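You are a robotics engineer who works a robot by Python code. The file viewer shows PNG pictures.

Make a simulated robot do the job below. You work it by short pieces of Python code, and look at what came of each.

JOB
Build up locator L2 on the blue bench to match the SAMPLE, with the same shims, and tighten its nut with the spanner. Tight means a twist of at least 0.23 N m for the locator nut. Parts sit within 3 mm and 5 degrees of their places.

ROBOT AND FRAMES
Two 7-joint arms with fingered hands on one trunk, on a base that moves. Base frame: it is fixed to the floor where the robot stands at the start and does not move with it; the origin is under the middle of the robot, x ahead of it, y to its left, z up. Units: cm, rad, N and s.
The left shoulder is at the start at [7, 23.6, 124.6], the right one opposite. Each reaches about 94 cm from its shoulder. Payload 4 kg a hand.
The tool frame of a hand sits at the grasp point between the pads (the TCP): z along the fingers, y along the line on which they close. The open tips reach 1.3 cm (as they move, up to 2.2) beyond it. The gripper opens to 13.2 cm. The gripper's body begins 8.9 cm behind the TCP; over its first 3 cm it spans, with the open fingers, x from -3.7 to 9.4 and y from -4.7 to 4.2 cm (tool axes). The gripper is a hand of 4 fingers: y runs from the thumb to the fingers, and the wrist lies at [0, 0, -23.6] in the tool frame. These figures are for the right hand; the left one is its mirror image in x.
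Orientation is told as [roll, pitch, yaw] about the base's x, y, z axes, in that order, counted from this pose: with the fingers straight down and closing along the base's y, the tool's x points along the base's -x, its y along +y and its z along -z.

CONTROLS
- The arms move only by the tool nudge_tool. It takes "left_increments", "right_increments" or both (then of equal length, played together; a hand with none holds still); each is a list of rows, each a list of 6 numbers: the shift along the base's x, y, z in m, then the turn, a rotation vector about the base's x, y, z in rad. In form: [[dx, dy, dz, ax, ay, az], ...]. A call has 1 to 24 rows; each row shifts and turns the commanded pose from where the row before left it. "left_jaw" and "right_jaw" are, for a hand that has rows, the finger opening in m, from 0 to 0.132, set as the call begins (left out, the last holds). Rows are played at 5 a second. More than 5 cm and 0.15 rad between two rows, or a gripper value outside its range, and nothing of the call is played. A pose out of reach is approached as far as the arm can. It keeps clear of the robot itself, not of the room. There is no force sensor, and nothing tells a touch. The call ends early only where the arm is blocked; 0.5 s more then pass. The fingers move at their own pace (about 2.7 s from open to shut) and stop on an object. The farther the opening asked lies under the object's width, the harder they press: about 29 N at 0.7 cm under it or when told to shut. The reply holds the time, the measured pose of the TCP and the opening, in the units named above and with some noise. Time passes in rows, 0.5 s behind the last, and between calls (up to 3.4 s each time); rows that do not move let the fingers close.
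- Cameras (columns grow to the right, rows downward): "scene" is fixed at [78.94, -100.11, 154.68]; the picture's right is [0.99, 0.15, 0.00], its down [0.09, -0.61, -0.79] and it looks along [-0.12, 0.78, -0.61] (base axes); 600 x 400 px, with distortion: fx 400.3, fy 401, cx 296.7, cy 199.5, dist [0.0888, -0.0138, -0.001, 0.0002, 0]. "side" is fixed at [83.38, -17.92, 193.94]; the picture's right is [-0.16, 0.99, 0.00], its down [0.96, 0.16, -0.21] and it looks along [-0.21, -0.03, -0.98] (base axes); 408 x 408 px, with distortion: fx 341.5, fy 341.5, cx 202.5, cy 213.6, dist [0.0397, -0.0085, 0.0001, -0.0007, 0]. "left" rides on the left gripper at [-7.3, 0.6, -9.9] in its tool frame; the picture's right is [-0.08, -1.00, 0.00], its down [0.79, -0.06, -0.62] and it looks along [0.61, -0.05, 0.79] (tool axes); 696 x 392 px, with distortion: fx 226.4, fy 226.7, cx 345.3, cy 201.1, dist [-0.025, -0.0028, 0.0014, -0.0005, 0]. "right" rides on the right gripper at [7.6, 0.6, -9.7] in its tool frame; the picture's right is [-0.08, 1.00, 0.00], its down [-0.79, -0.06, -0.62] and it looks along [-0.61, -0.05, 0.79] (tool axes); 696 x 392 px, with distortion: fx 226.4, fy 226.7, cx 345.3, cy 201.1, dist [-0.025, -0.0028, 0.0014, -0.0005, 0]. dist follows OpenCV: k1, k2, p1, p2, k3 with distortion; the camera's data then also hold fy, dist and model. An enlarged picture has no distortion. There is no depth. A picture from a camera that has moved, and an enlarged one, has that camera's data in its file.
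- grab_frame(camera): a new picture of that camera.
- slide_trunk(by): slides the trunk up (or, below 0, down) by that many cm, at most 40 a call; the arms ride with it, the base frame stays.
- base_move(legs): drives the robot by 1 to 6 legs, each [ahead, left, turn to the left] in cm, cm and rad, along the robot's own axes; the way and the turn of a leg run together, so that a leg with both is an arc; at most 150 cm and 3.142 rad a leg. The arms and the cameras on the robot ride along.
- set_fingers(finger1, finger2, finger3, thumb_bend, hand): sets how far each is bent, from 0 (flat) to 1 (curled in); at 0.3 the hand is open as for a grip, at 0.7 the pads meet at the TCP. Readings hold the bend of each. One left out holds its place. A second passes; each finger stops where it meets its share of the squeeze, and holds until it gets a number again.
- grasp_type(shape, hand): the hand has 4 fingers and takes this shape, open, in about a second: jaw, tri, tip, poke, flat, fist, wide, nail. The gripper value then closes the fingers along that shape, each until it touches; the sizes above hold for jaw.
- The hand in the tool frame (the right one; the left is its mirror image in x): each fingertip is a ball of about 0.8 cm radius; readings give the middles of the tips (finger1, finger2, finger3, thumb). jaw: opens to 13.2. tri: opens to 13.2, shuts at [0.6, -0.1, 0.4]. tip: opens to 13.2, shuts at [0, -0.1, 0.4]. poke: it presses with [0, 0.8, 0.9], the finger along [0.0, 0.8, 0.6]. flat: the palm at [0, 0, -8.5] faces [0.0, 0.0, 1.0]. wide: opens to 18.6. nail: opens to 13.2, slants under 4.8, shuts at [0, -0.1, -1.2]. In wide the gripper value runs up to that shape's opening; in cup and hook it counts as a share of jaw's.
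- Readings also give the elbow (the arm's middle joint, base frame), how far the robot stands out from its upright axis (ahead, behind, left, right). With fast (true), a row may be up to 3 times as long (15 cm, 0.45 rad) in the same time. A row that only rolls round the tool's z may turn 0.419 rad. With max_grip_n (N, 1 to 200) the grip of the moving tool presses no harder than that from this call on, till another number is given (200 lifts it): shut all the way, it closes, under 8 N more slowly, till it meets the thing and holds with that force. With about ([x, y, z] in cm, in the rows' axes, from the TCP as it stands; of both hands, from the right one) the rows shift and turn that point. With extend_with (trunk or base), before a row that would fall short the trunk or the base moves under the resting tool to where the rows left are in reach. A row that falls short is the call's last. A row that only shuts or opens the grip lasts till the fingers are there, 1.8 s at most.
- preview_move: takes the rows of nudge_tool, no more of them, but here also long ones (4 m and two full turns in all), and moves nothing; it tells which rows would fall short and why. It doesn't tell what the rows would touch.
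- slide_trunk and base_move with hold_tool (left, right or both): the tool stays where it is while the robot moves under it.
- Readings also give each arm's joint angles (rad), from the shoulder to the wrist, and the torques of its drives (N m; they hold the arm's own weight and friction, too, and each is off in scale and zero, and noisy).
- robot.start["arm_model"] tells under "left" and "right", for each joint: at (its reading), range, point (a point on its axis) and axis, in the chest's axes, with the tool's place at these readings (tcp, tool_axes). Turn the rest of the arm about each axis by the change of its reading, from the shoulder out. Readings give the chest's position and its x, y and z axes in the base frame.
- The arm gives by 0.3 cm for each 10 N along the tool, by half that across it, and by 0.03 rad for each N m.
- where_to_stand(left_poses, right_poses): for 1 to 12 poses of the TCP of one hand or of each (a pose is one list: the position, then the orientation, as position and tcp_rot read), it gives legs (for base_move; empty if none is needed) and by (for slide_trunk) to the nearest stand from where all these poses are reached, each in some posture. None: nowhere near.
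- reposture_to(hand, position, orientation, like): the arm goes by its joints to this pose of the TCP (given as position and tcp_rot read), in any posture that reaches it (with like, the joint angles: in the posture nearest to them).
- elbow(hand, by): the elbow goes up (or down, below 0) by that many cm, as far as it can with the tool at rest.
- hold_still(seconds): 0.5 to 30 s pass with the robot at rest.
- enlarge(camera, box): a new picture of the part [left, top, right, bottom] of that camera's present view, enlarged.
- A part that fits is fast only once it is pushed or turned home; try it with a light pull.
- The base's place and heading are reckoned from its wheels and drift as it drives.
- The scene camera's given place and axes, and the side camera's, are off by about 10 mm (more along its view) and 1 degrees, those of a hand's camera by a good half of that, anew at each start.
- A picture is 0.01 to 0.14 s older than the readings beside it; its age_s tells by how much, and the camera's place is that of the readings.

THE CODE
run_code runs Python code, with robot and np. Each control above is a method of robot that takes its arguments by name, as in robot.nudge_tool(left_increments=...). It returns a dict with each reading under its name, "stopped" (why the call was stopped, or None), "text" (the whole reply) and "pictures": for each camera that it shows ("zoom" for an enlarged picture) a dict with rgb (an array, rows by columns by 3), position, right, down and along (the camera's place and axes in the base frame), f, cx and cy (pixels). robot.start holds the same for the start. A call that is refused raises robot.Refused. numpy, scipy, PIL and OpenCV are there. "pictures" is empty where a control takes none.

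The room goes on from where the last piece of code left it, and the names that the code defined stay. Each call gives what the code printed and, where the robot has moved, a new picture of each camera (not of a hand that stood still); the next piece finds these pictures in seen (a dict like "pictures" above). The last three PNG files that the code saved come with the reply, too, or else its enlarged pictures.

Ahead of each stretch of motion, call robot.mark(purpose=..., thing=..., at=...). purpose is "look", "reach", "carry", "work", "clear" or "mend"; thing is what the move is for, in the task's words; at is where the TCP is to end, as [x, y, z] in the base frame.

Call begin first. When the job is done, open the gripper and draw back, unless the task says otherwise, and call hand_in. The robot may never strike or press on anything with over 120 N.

Request:
begin()

```text
The code runs in /workdir/runs/start0.
time_s: 0.0
left_position: [40.54, 6.51, 119.93]
left_tcp_rot: [0.003, 0.0, 0.001]
left_grip_width: 13.19
left_shape: jaw
left_bend: [0.3, 0.3, 0.3, 0.3]
left_fingertips: [[-2.31, 7.4, 0.59], [0.02, 7.48, 0.44], [2.31, 7.47, 0.52], [0.06, -7.53, 0.38]]
left_joint angles: [2.419, 0.398, -1.716, 1.951, -1.459, 0.792, -1.6]
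left_joint torques: [12.32, 2.65, 5.88, -5.21, -0.01, -0.15, -0.16]
left_elbow: [29.14, 34.28, 149.15]
right_position: [48.9, -36.85, 117.35]
right_tcp_rot: [0.002, 0.002, 0.001]
right_grip_width: 13.21
right_shape: jaw
right_bend: [0.3, 0.3, 0.3, 0.3]
right_fingertips: [[2.34, 7.38, 0.4], [0.01, 7.39, 0.5], [-2.33, 7.37, 0.5], [-0.03, -7.49, 0.36]]
right_joint angles: [-0.318, 2.515, 0.391, 1.791, -1.201, 0.824, 0.737]
right_joint torques: [14.86, 9.81, 7.41, -7.42, 0.11, 0.23, 0.0]
right_elbow: [18.91, -42.9, 151.2]
trunk travel left (down, up): [-72.5, 21.5]
robot x, y, heading: [-0.19, 0.23, 0.0]
stands out: [54.3, 28.8, 40.4, 51.3]
chest position: [0.3, -0.08, 124.53]
chest axes: [[1.0, 0.0, -0.003], [0.0, 1.0, 0.0008], [0.003, -0.0008, 1.0]]
at 0 s; pictures: scene, right, left, side
```

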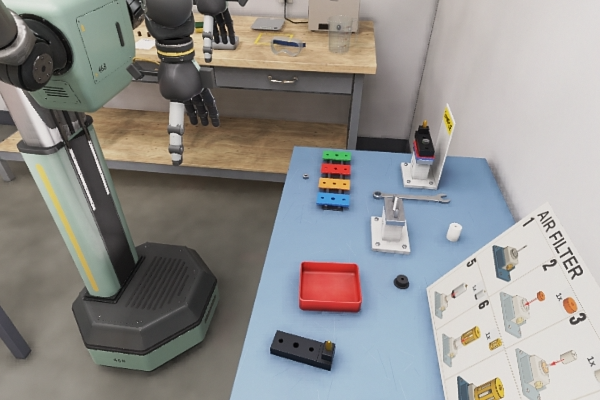

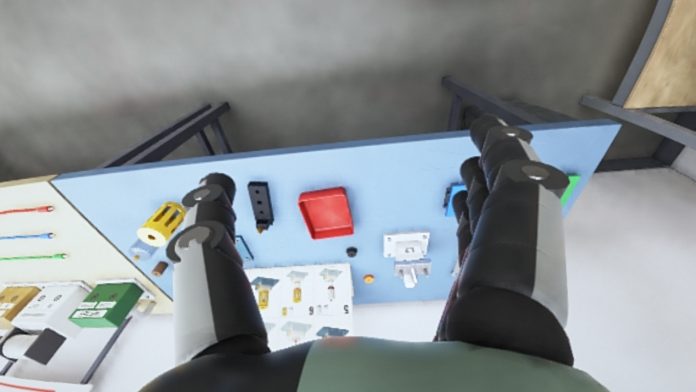

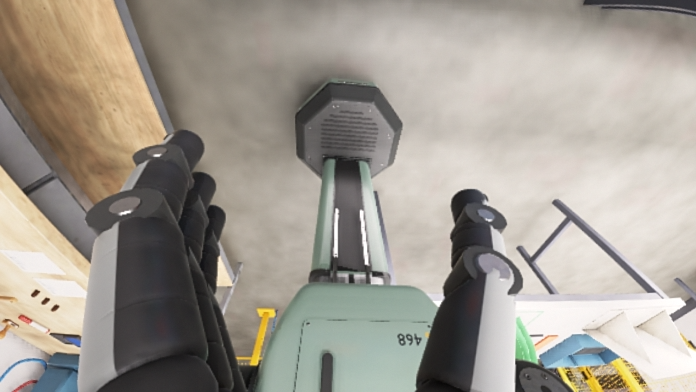

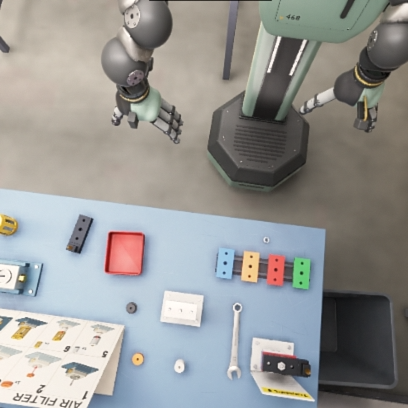

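```python
from PIL import Image
import numpy as np, cv2
def save(p,name):
    Image.fromarray(np.asarray(p['rgb']).astype('uint8')).save(name)
def zoom(cam,box,name=None):
    r=robot.enlarge(camera=cam,box=box)
    p=r['pictures']['zoom']
    if name: save(p,name)
    return p
z1=zoom('scene',[385,95,475,195],'a.png')
z2=zoom('scene',[355,175,475,295],'b.png')
z3=zoom('scene',[285,135,375,225],'c.png')
print({k:(v if k!='rgb' else v.shape) for k,v in z1.items()})
print(robot.start.keys())
print(robot.start['arm_model'])
```

```text
{'position': array([  78.94, -100.11,  154.68]), 'right': array([0.9887, 0.1502, 0.    ]), 'down': array([ 0.0921, -0.6065, -0.7897]), 'along': array([-0.1186,  0.7808, -0.6135]), 'f': 1602.4, 'cx': -225.9, 'cy': 413.0, 'age_s': 0.047, 'rgb': (396, 600, 3)}
dict_keys(['stopped', 'text', 'time_s', 'left_position', 'left_tcp_rot', 'left_grip_width', 'left_shape', 'left_bend', 'left_fingertips', 'left_joint angles', 'left_joint torques', 'left_elbow', 'right_position', 'right_tcp_rot', 'right_grip_width', 'right_shape', 'right_bend', 'right_fingertips', 'right_joint angles', 'right_joint torques', 'right_elbow', 'trunk travel left (down, up)', 'robot x, y, heading', 'stands out', 'chest position', 'chest axes', 'pictures', 'arm_model'])
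{'left': {'at': [2.4192, 0.39794, -1.71496, 1.9511, -1.45997, 0.79308, -1.60082], 'range': [[-1.15192, 2.96706], [-0.40143, 2.56563], [-2.56563, 2.56563], [0.03491, 2.51327], [-1.46608, 1.46608], [-2.00713, 2.00713], [-3.00197, 3.00197]], 'point': [[6.63, 16.33, 0.03], [6.63, 23.66, 0.03], [12.96, 27.7, 7.25], [28.87, 34.27, 24.71], [34.12, 6.57, 24.81], [39.74, 6.74, 19.33], [39.76, 6.74, 13.83]], 'axis': [[0.0, -1.0, 0.0008], [-0.7521, 0.0006, 0.659], [-0.6075, -0.388, -0.6931], [0.7076, 0.1319, -0.6942], [-0.698, -0.0217, -0.7157], [-0.0305, 0.9995, -0.0006], [-0.0045, 0.0004, 1.0]], 'slides': [False, False, False, False, False, False, False], 'tcp': [39.85, 6.73, -4.31], 'tool_axes': [[-1.0, -0.0005, -0.0045], [-0.0005, 1.0, -0.0004], [0.0045, -0.0004, -1.0]]}, 'right': {'at': [-0.31835, 2.51554, 0.39026, 1.79141, -1.20009, 0.82292, 0.73635], 'range': [[-1.15192, 2.96706], [-0.40143, 2.56563], [-2.56563, 2.56563], [0.03491, 2.51327], [-1.46608, 1.46608], [-2.00713, 2.00713], [-3.00197, 3.00197]], 'point': [[6.63, -16.12, 0.06], [6.63, -23.45, 0.07], [9.25, -29.54, 8.1], [18.34, -42.81, 26.61], [44.15, -32.38, 22.13], [48.04, -36.64, 16.82], [48.06, -36.65, 11.32]], 'axis': [[0.0, -1.0, 0.0008], [-0.9507, 0.0003, 0.3103], [0.2514, -0.5853, 0.7709], [-0.1935, 0.75, 0.6325], [0.4528, -0.5036, 0.7357], [0.7411, 0.6713, 0.0034], [0.0051, -0.0005, -1.0]], 'slides': [False, False, False, False, False, False, False], 'tcp': [48.16, -36.66, -6.82], 'tool_axes': [[-1.0, 0.0003, -0.0051], [0.0003, 1.0, -0.0005], [0.0051, -0.0005, -1.0]]}}
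at 0 s; pictures: a.png, b.png, c.png
```

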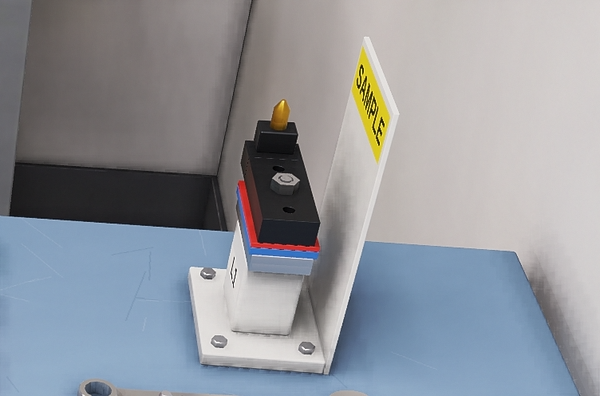

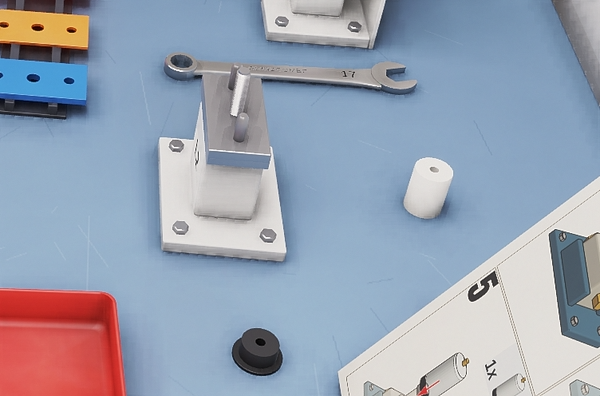

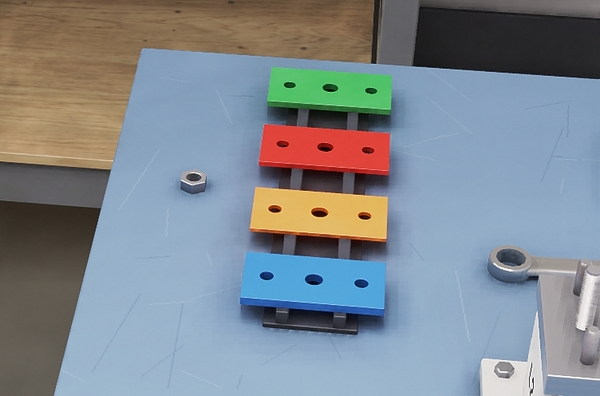

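```python
z1=zoom('scene',[400,115,445,175],'a.png')
z2=zoom('scene',[255,320,355,385],'b.png')
z3=zoom('scene',[365,185,425,255],'c.png')
```

```text
at 0 s; pictures: a.png, b.png, c.png
```

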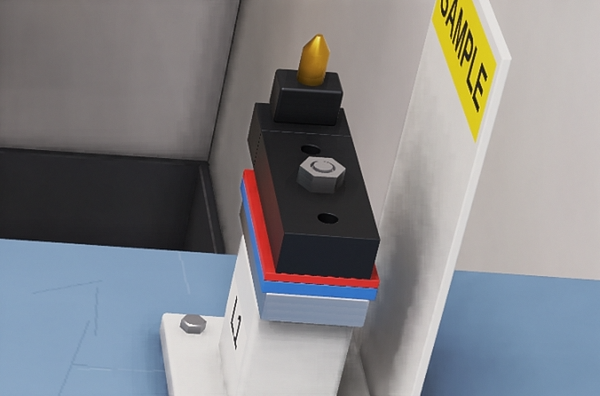

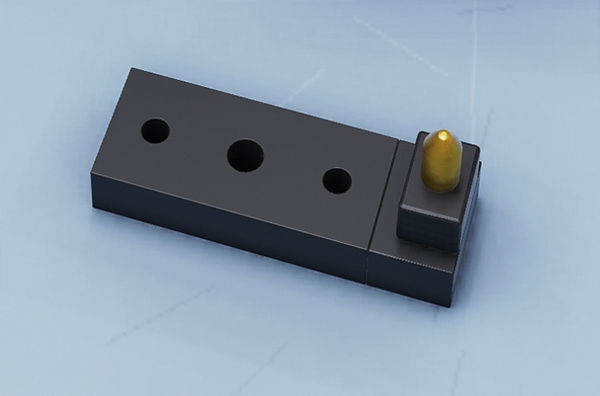

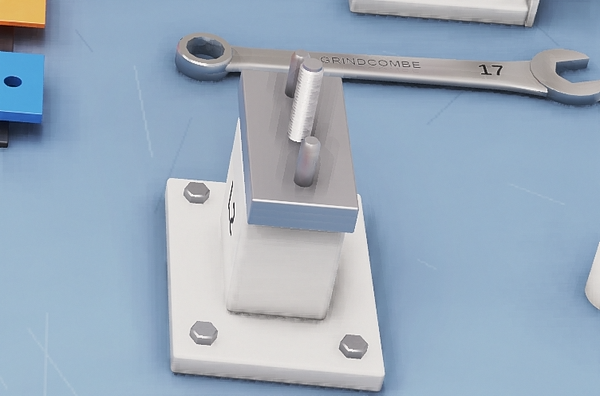

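```python
z1=zoom('side',[240,325,325,408],'a.png')
z2=zoom('side',[150,280,250,380],'b.png')
z3=zoom('side',[205,220,320,300],'c.png')
print({k:(v if k!='rgb' else v.shape) for k,v in z1.items()})
```

```text
{'position': array([ 83.38, -17.92, 193.94]), 'right': array([-0.1594,  0.9872,  0.    ]), 'down': array([ 0.9641,  0.1557, -0.215 ]), 'along': array([-0.2122, -0.0343, -0.9766]), 'f': 1651.5, 'cx': -179.9, 'cy': -527.8, 'age_s': 0.026, 'rgb': (408, 408, 3)}
at 0 s; pictures: a.png, b.png, c.png
```

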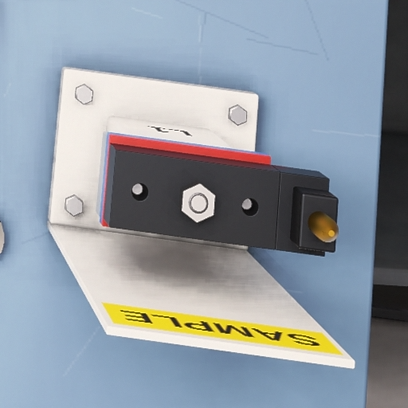

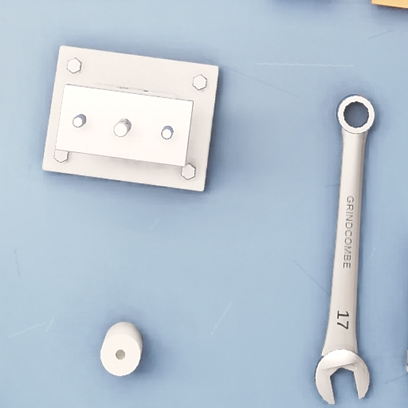

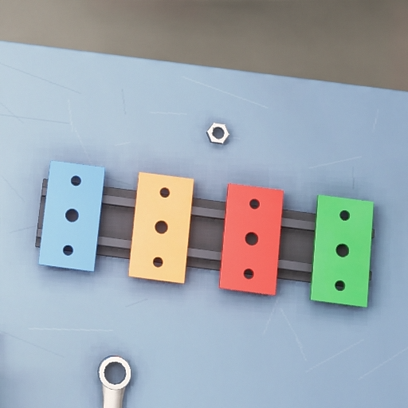

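```python
z1=zoom('scene',[410,140,440,170],'a.png')
z2=zoom('side',[160,288,208,330],'b.png')
z3=zoom('side',[55,208,105,258],'c.png')
for z in (z1,z2,z3): print({k:(v if k!='rgb' else v.shape) for k,v in z.items()})
im=Image.fromarray(z1['rgb']).crop((200,130,420,280)).resize((1100,750),Image.BICUBIC); im.save('a.png')
```

```text
{'position': array([  78.94, -100.11,  154.68]), 'right': array([0.9887, 0.1502, 0.    ]), 'down': array([ 0.0921, -0.6065, -0.7897]), 'along': array([-0.1186,  0.7808, -0.6135]), 'f': 5328.4, 'cx': -1390.0, 'cy': 782.9, 'age_s': 0.047, 'rgb': (396, 600, 3)}
{'position': array([ 83.38, -17.92, 193.94]), 'right': array([-0.1594,  0.9872,  0.    ]), 'down': array([ 0.9641,  0.1557, -0.215 ]), 'along': array([-0.2122, -0.0343, -0.9766]), 'f': 2911.5, 'cx': 361.0, 'cy': -606.1, 'age_s': 0.026, 'rgb': (408, 408, 3)}
{'position': array([ 83.38, -17.92, 193.94]), 'right': array([-0.1594,  0.9872,  0.    ]), 'down': array([ 0.9641,  0.1557, -0.215 ]), 'along': array([-0.2122, -0.0343, -0.9766]), 'f': 2796.2, 'cx': 1200.3, 'cy': 45.7, 'age_s': 0.026, 'rgb': (408, 408, 3)}
at 0 s; pictures: b.png, c.png, a.png
```

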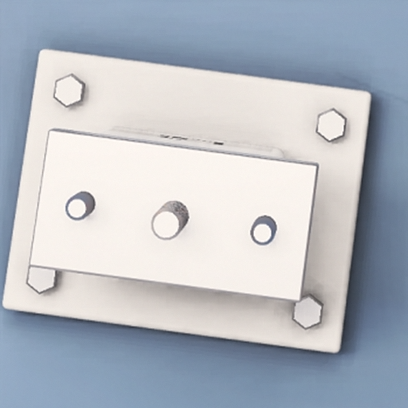

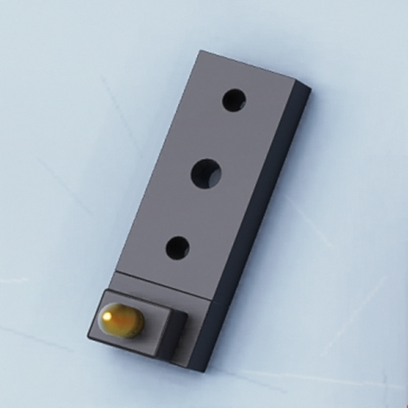

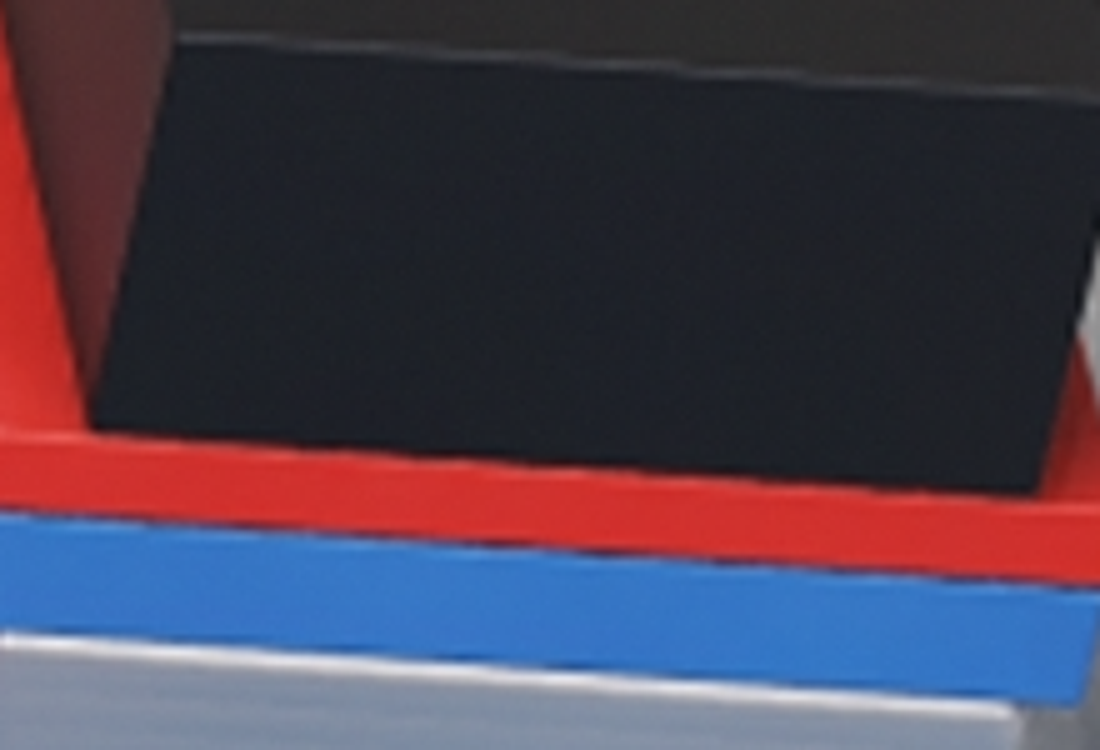

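```python
import pickle
def cam(p):
    return {k:(np.array(v) if k in('position','right','down','along') else v) for k,v in p.items()}
def ray(p,u,v):
    x=(u-p['cx'])/p['f']; y=(v-p['cy'])/p.get('fy',p['f'])
    if 'dist' in p and p['dist'] is not None:
        pts=cv2.undistortPoints(np.array([[[x,y]]],float),np.eye(3),np.array(p['dist'],float))
        x,y=pts[0,0]
    d=np.array(p['along'])+x*np.array(p['right'])+y*np.array(p['down'])
    return np.array(p['position'],float), d/np.linalg.norm(d)
def onz(p,u,v,z):
    o,d=ray(p,u,v); return o+d*(z-o[2])/d[2]
def tri(*rays):
    A=np.zeros((3,3));b=np.zeros(3)
    for o,d in rays:
        M=np.eye(3)-np.outer(d,d);A+=M;b+=M@o
    X=np.linalg.solve(A,b)
    return X,[float(np.linalg.norm(np.cross(X-o,d))) for o,d in rays]
def proj(p,X):
    X=np.atleast_2d(X)-np.array(p['position'])
    z=X@np.array(p['along']); x=X@np.array(p['right'])/z; y=X@np.array(p['down'])/z
    if 'dist' in p and p['dist'] is not None:
        k1,k2,p1,p2,k3=p['dist']; r2=x*x+y*y; g=1+k1*r2+k2*r2*r2+k3*r2**3
        x,y=x*g+2*p1*x*y+p2*(r2+2*x*x), y*g+p1*(r2+2*y*y)+2*p2*x*y
    return np.stack([p['cx']+p['f']*x,p['cy']+p.get('fy',p['f'])*y],1)
def show(p,name,s=2,crop=None,grid=50,pts=None):
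    im=np.asarray(p['rgb']).astype('uint8')
    x0,y0=0,0
    if crop is not None:
        x0,y0,x1,y1=crop; im=im[y0:y1,x0:x1]
    im=cv2.resize(im,None,fx=s,fy=s,interpolation=cv2.INTER_CUBIC).copy()
    H,W=im.shape[:2]
    if grid:
        for g in range(int(np.ceil(x0/grid))*grid,x0+int(W/s),grid):
            X=int((g-x0+.5)*s); cv2.line(im,(X,0),(X,8),(255,0,255),1); cv2.putText(im,str(g),(X+2,20),0,0.4,(255,0,255),1)
        for g in range(int(np.ceil(y0/grid))*grid,y0+int(H/s),grid):
            Y=int((g-y0+.5)*s); cv2.line(im,(0,Y),(8,Y),(255,0,255),1); cv2.putText(im,str(g),(10,Y+4),0,0.4,(255,0,255),1)
    if pts is not None:
        for u,v in pts:
            if abs(u)<1e4 and abs(v)<1e4:
                cv2.drawMarker(im,(int(round((u-x0+.5)*s-.5)),int(round((v-y0+.5)*s-.5))),(0,255,0),cv2.MARKER_CROSS,7,1)
    Image.fromarray(im).save(name)
Z={}
Z['sc_L2']=zoom('scene',[345,188,440,254]); Z['si_L2']=zoom('side',[148,274,216,342])
Z['sc_sh']=zoom('scene',[280,146,380,213]); Z['si_sh1']=zoom('side',[208,228,276,296]); Z['si_sh2']=zoom('side',[255,232,323,300])
Z['sc_bl']=zoom('scene',[255,317,355,384]); Z['si_bl']=zoom('side',[46,199,114,267])
Z['sc_sa']=zoom('scene',[370,113,470,193]); Z['si_sa']=zoom('side',[246,330,316,400])
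Z['sc_sp']=zoom('scene',[362,165,462,232]); Z['si_sp']=zoom('side',[195,298,280,383])
for k,z in Z.items(): print(k,z['f'],z['cx'],z['cy'])
show(Z['sc_L2'],'a.png',2); show(Z['si_L2'],'b.png',2); show(Z['sc_sh'],'c.png',2)
print({k:v for k,v in robot.start['pictures']['right'].items() if k!='rgb'})
```

```text
sc_L2 2411.4 -272.0 68.8
si_L2 2053.9 326.8 -361.4
sc_sh 2371.0 103.7 315.6
si_sh1 2051.4 -33.2 -86.3
si_sh2 2056.4 -315.0 -110.5
sc_bl 2421.6 250.4 -702.5
si_bl 2056.4 936.5 87.6
sc_sa 1996.1 -306.6 427.2
si_sa 2002.9 -252.8 -675.1
sc_sp 2376.7 -377.0 203.4
si_sp 1645.1 35.9 -402.8
{'position': array([ 41.26, -36.39, 126.96]), 'right': array([7.840e-02, 9.969e-01, 8.000e-04]), 'down': array([ 0.7844, -0.0622,  0.6172]), 'along': array([ 0.6153, -0.0478, -0.7868]), 'f': 226.4, 'cx': 345.3, 'cy': 201.1, 'fy': 226.7, 'dist': array([-0.025 , -0.0028,  0.0014, -0.0005,  0.    ]), 'model': 'radial', 'age_s': 0.031}
at 0 s; pictures: a.png, b.png, c.png
```

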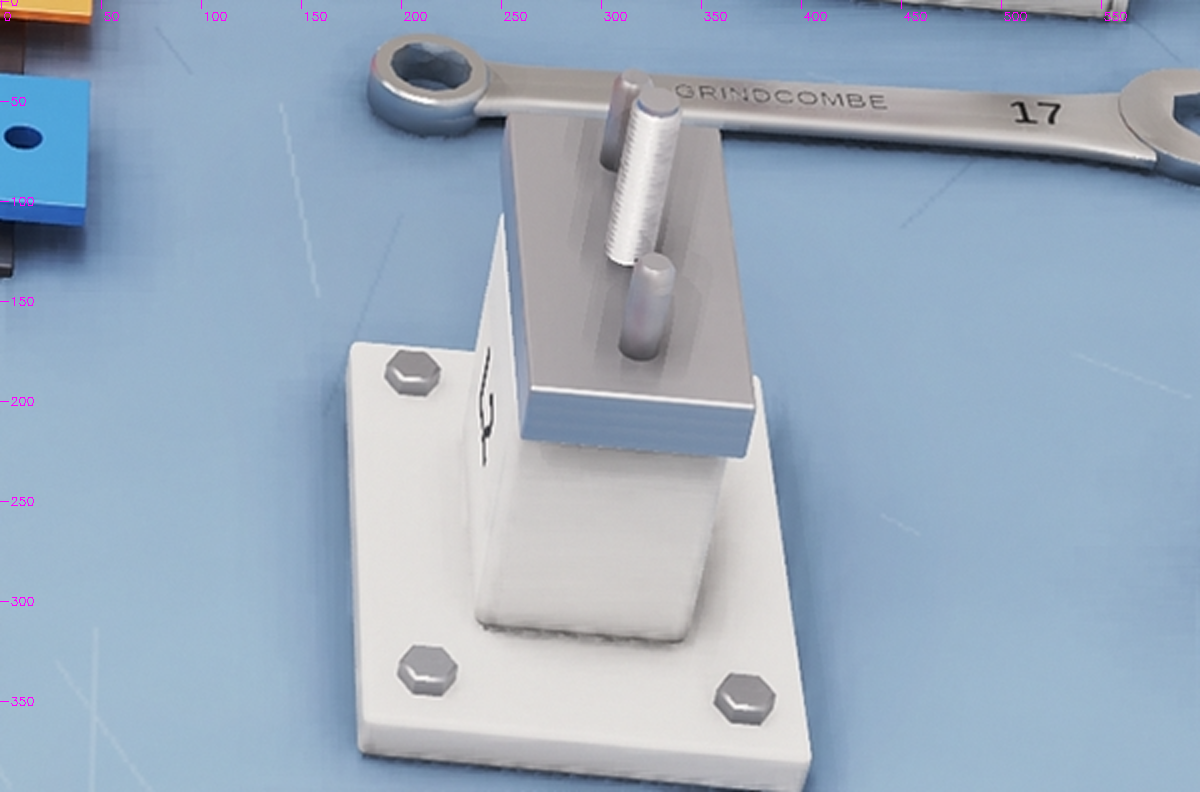

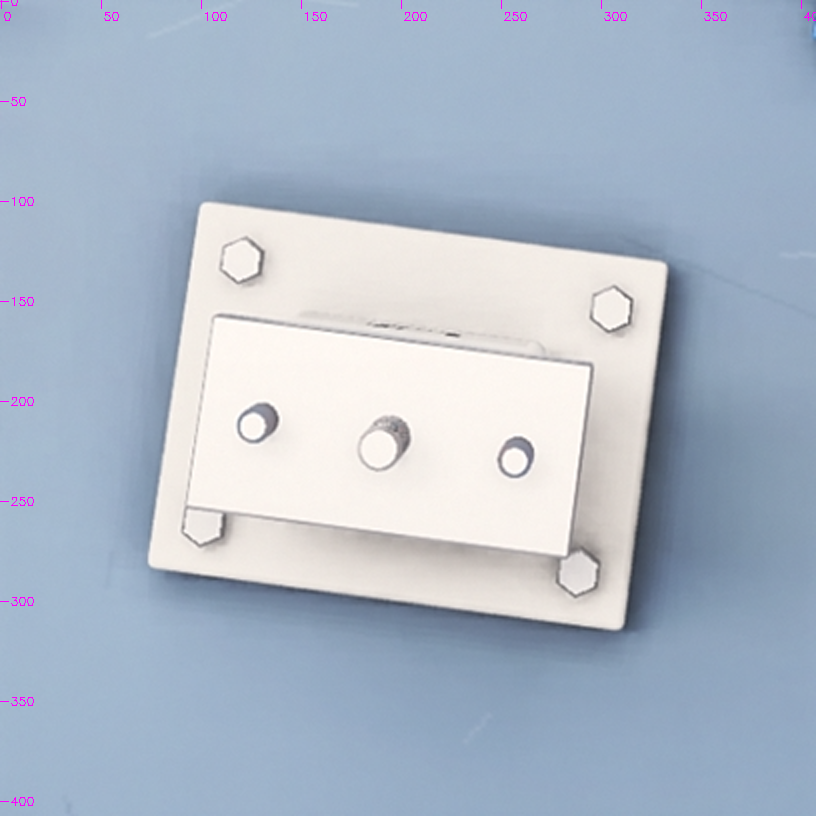

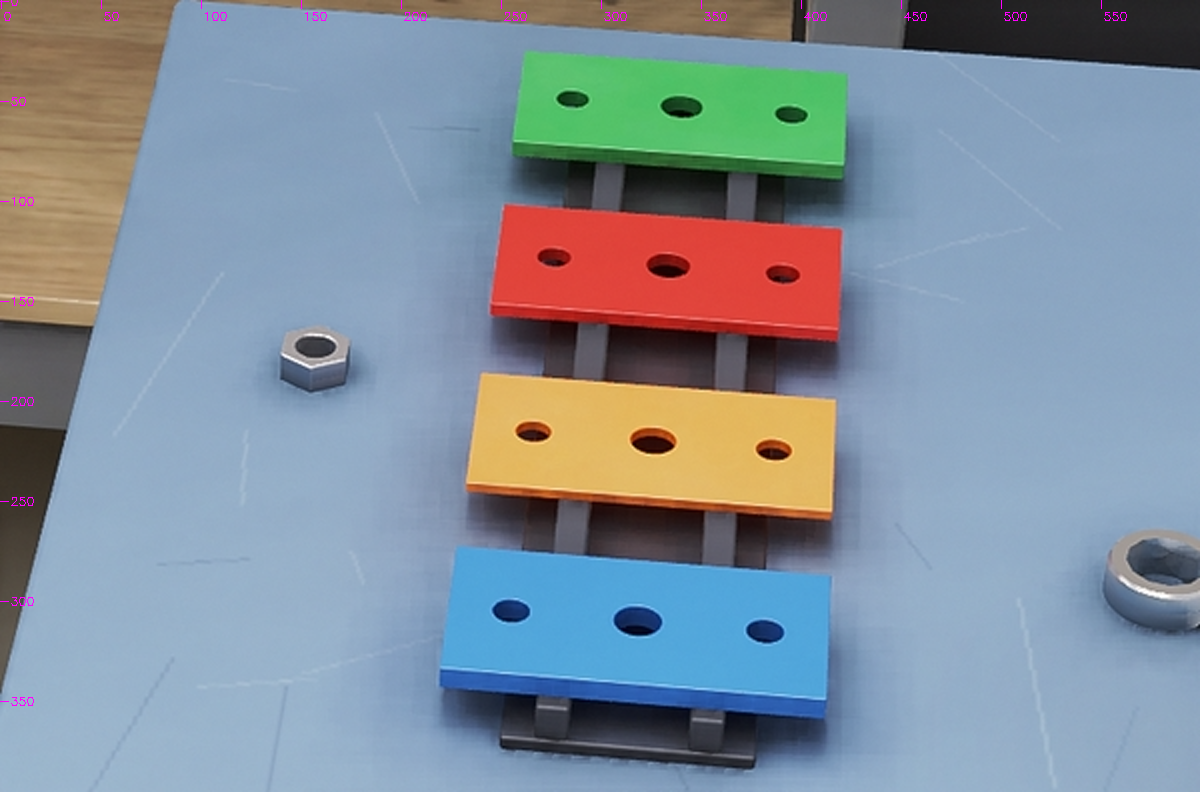

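```python
show(Z['si_sh1'],'a.png',2); show(Z['si_sh2'],'b.png',2); show(Z['si_bl'],'c.png',2)
```

```text
at 0 s; pictures: a.png, b.png, c.png
```

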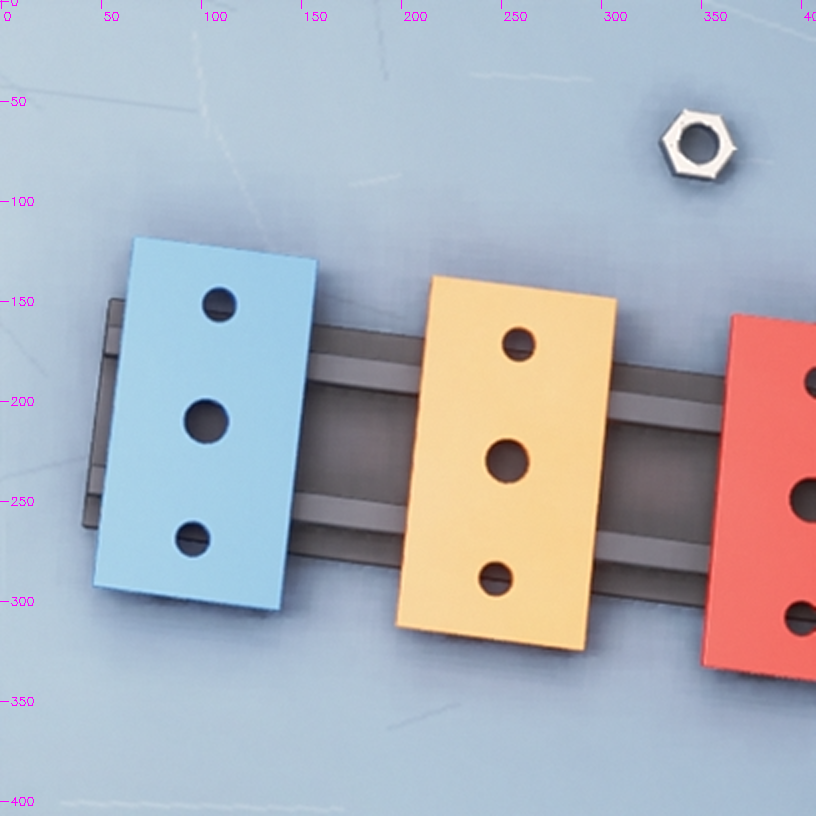

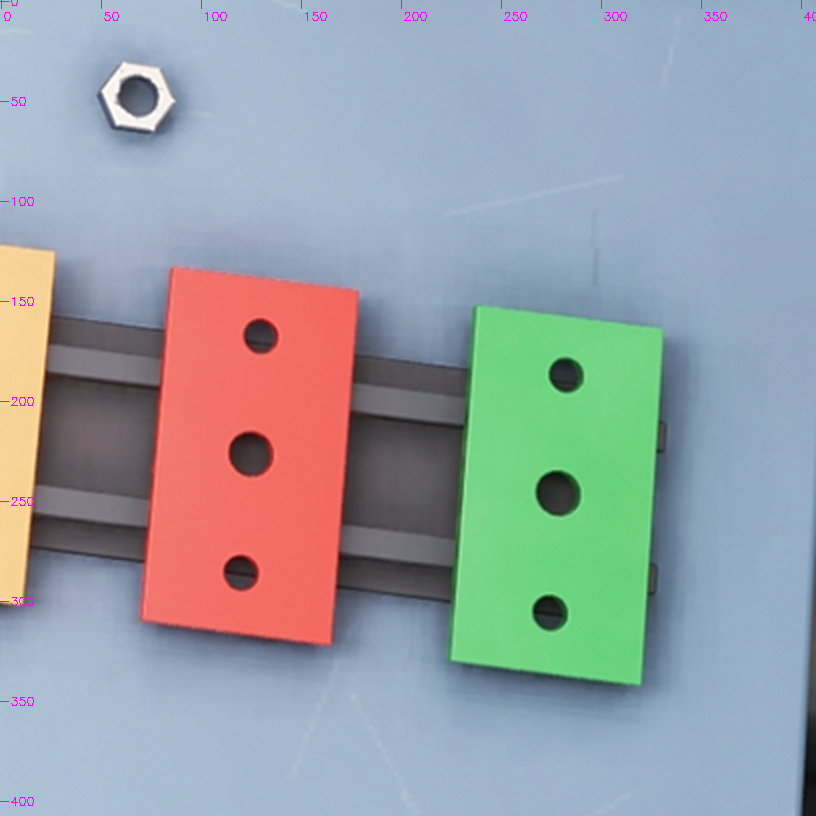

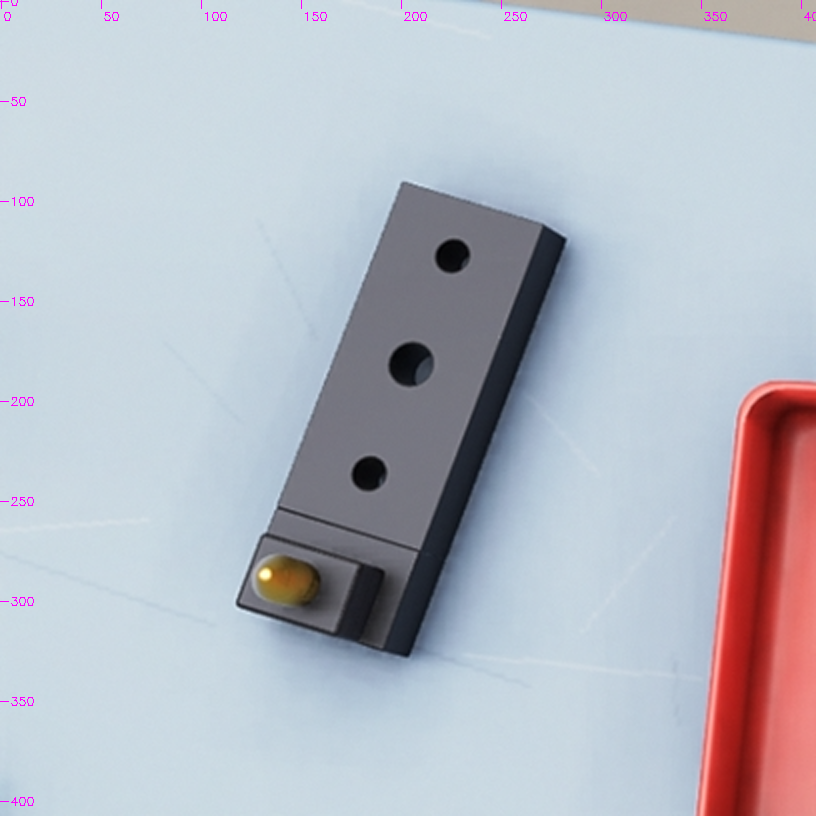

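```python
show(Z['sc_bl'],'a.png',2); show(Z['sc_sp'],'b.png',2); show(Z['si_sp'],'c.png',2)
```

```text
at 0 s; pictures: a.png, b.png, c.png
```

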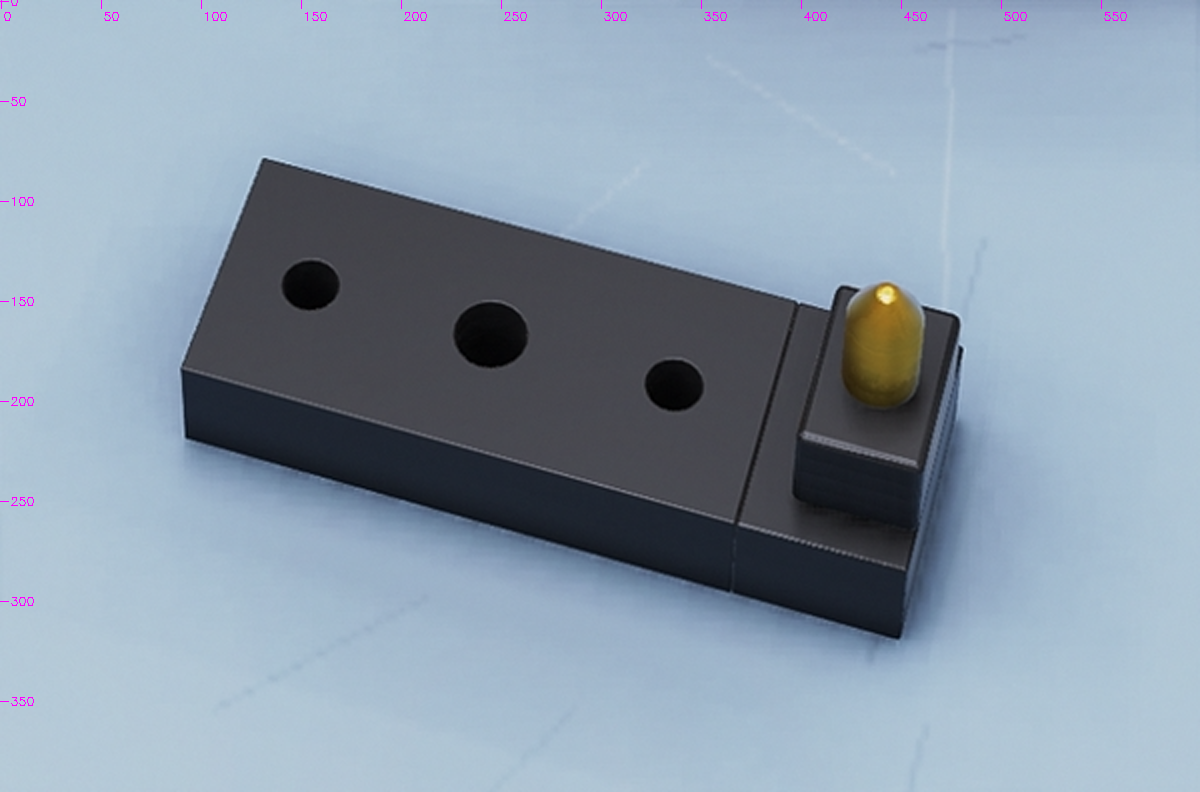

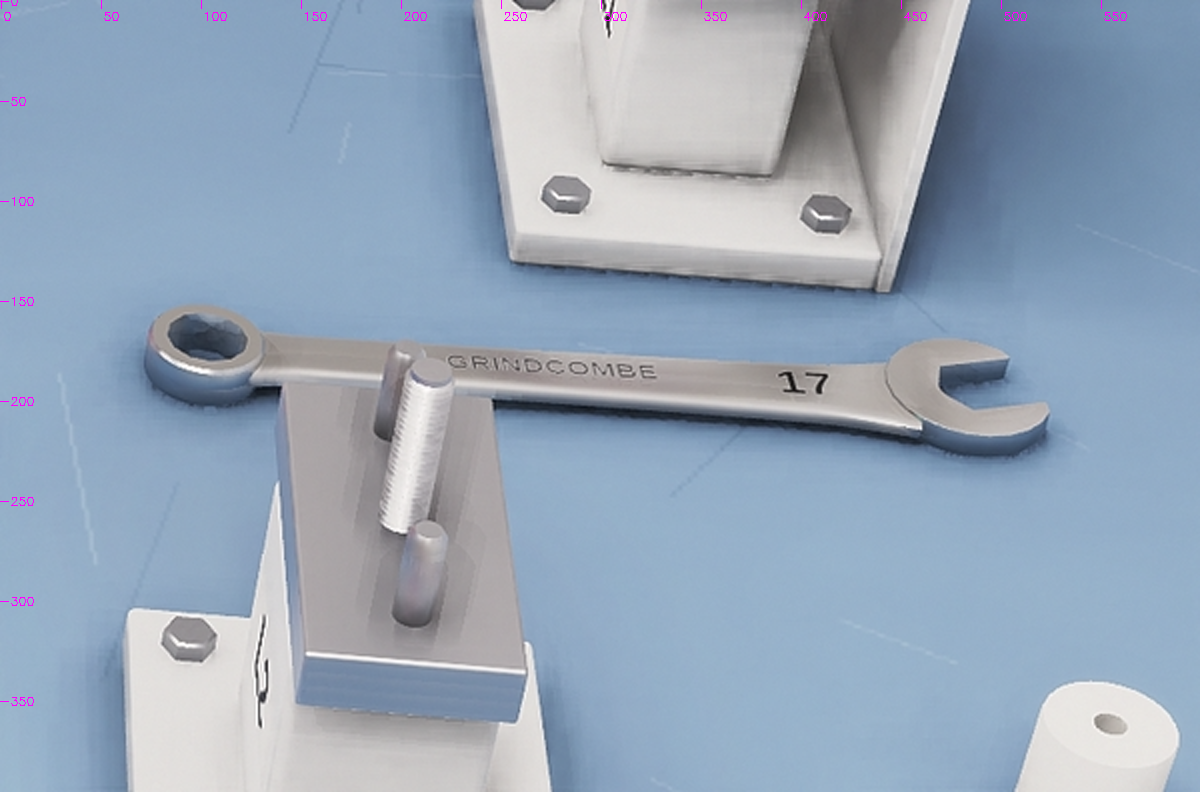

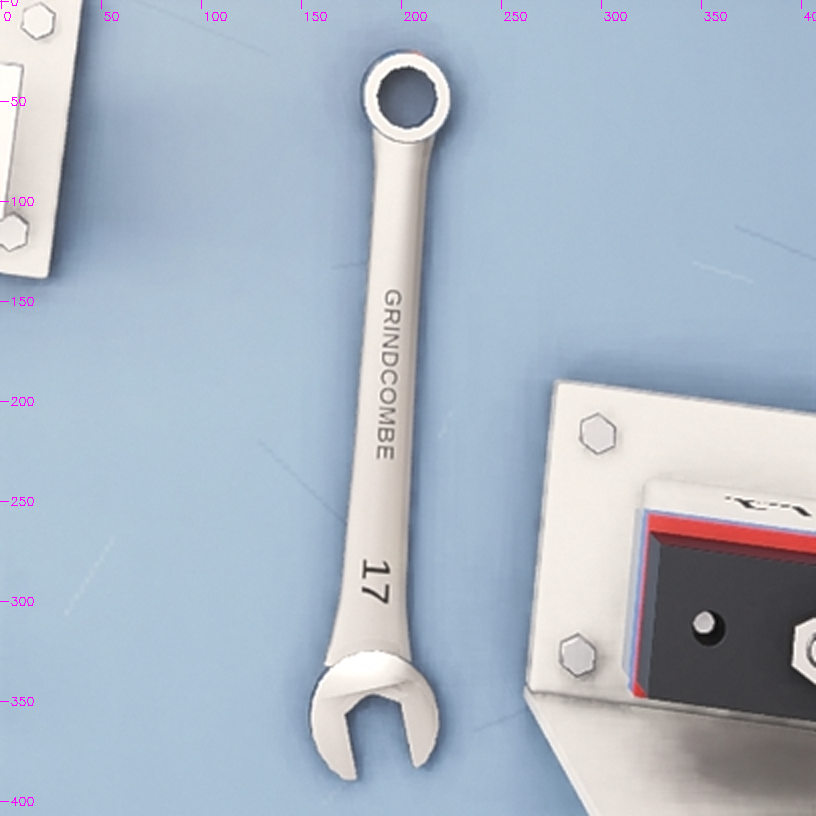

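```python
Z['r0']=zoom('right',[230,160,450,300])
show(Z['sc_sa'],'a.png',2); show(Z['si_sa'],'b.png',2); show(Z['r0'],'c.png',2)
```

```text
at 0 s; pictures: a.png, b.png, c.png
```

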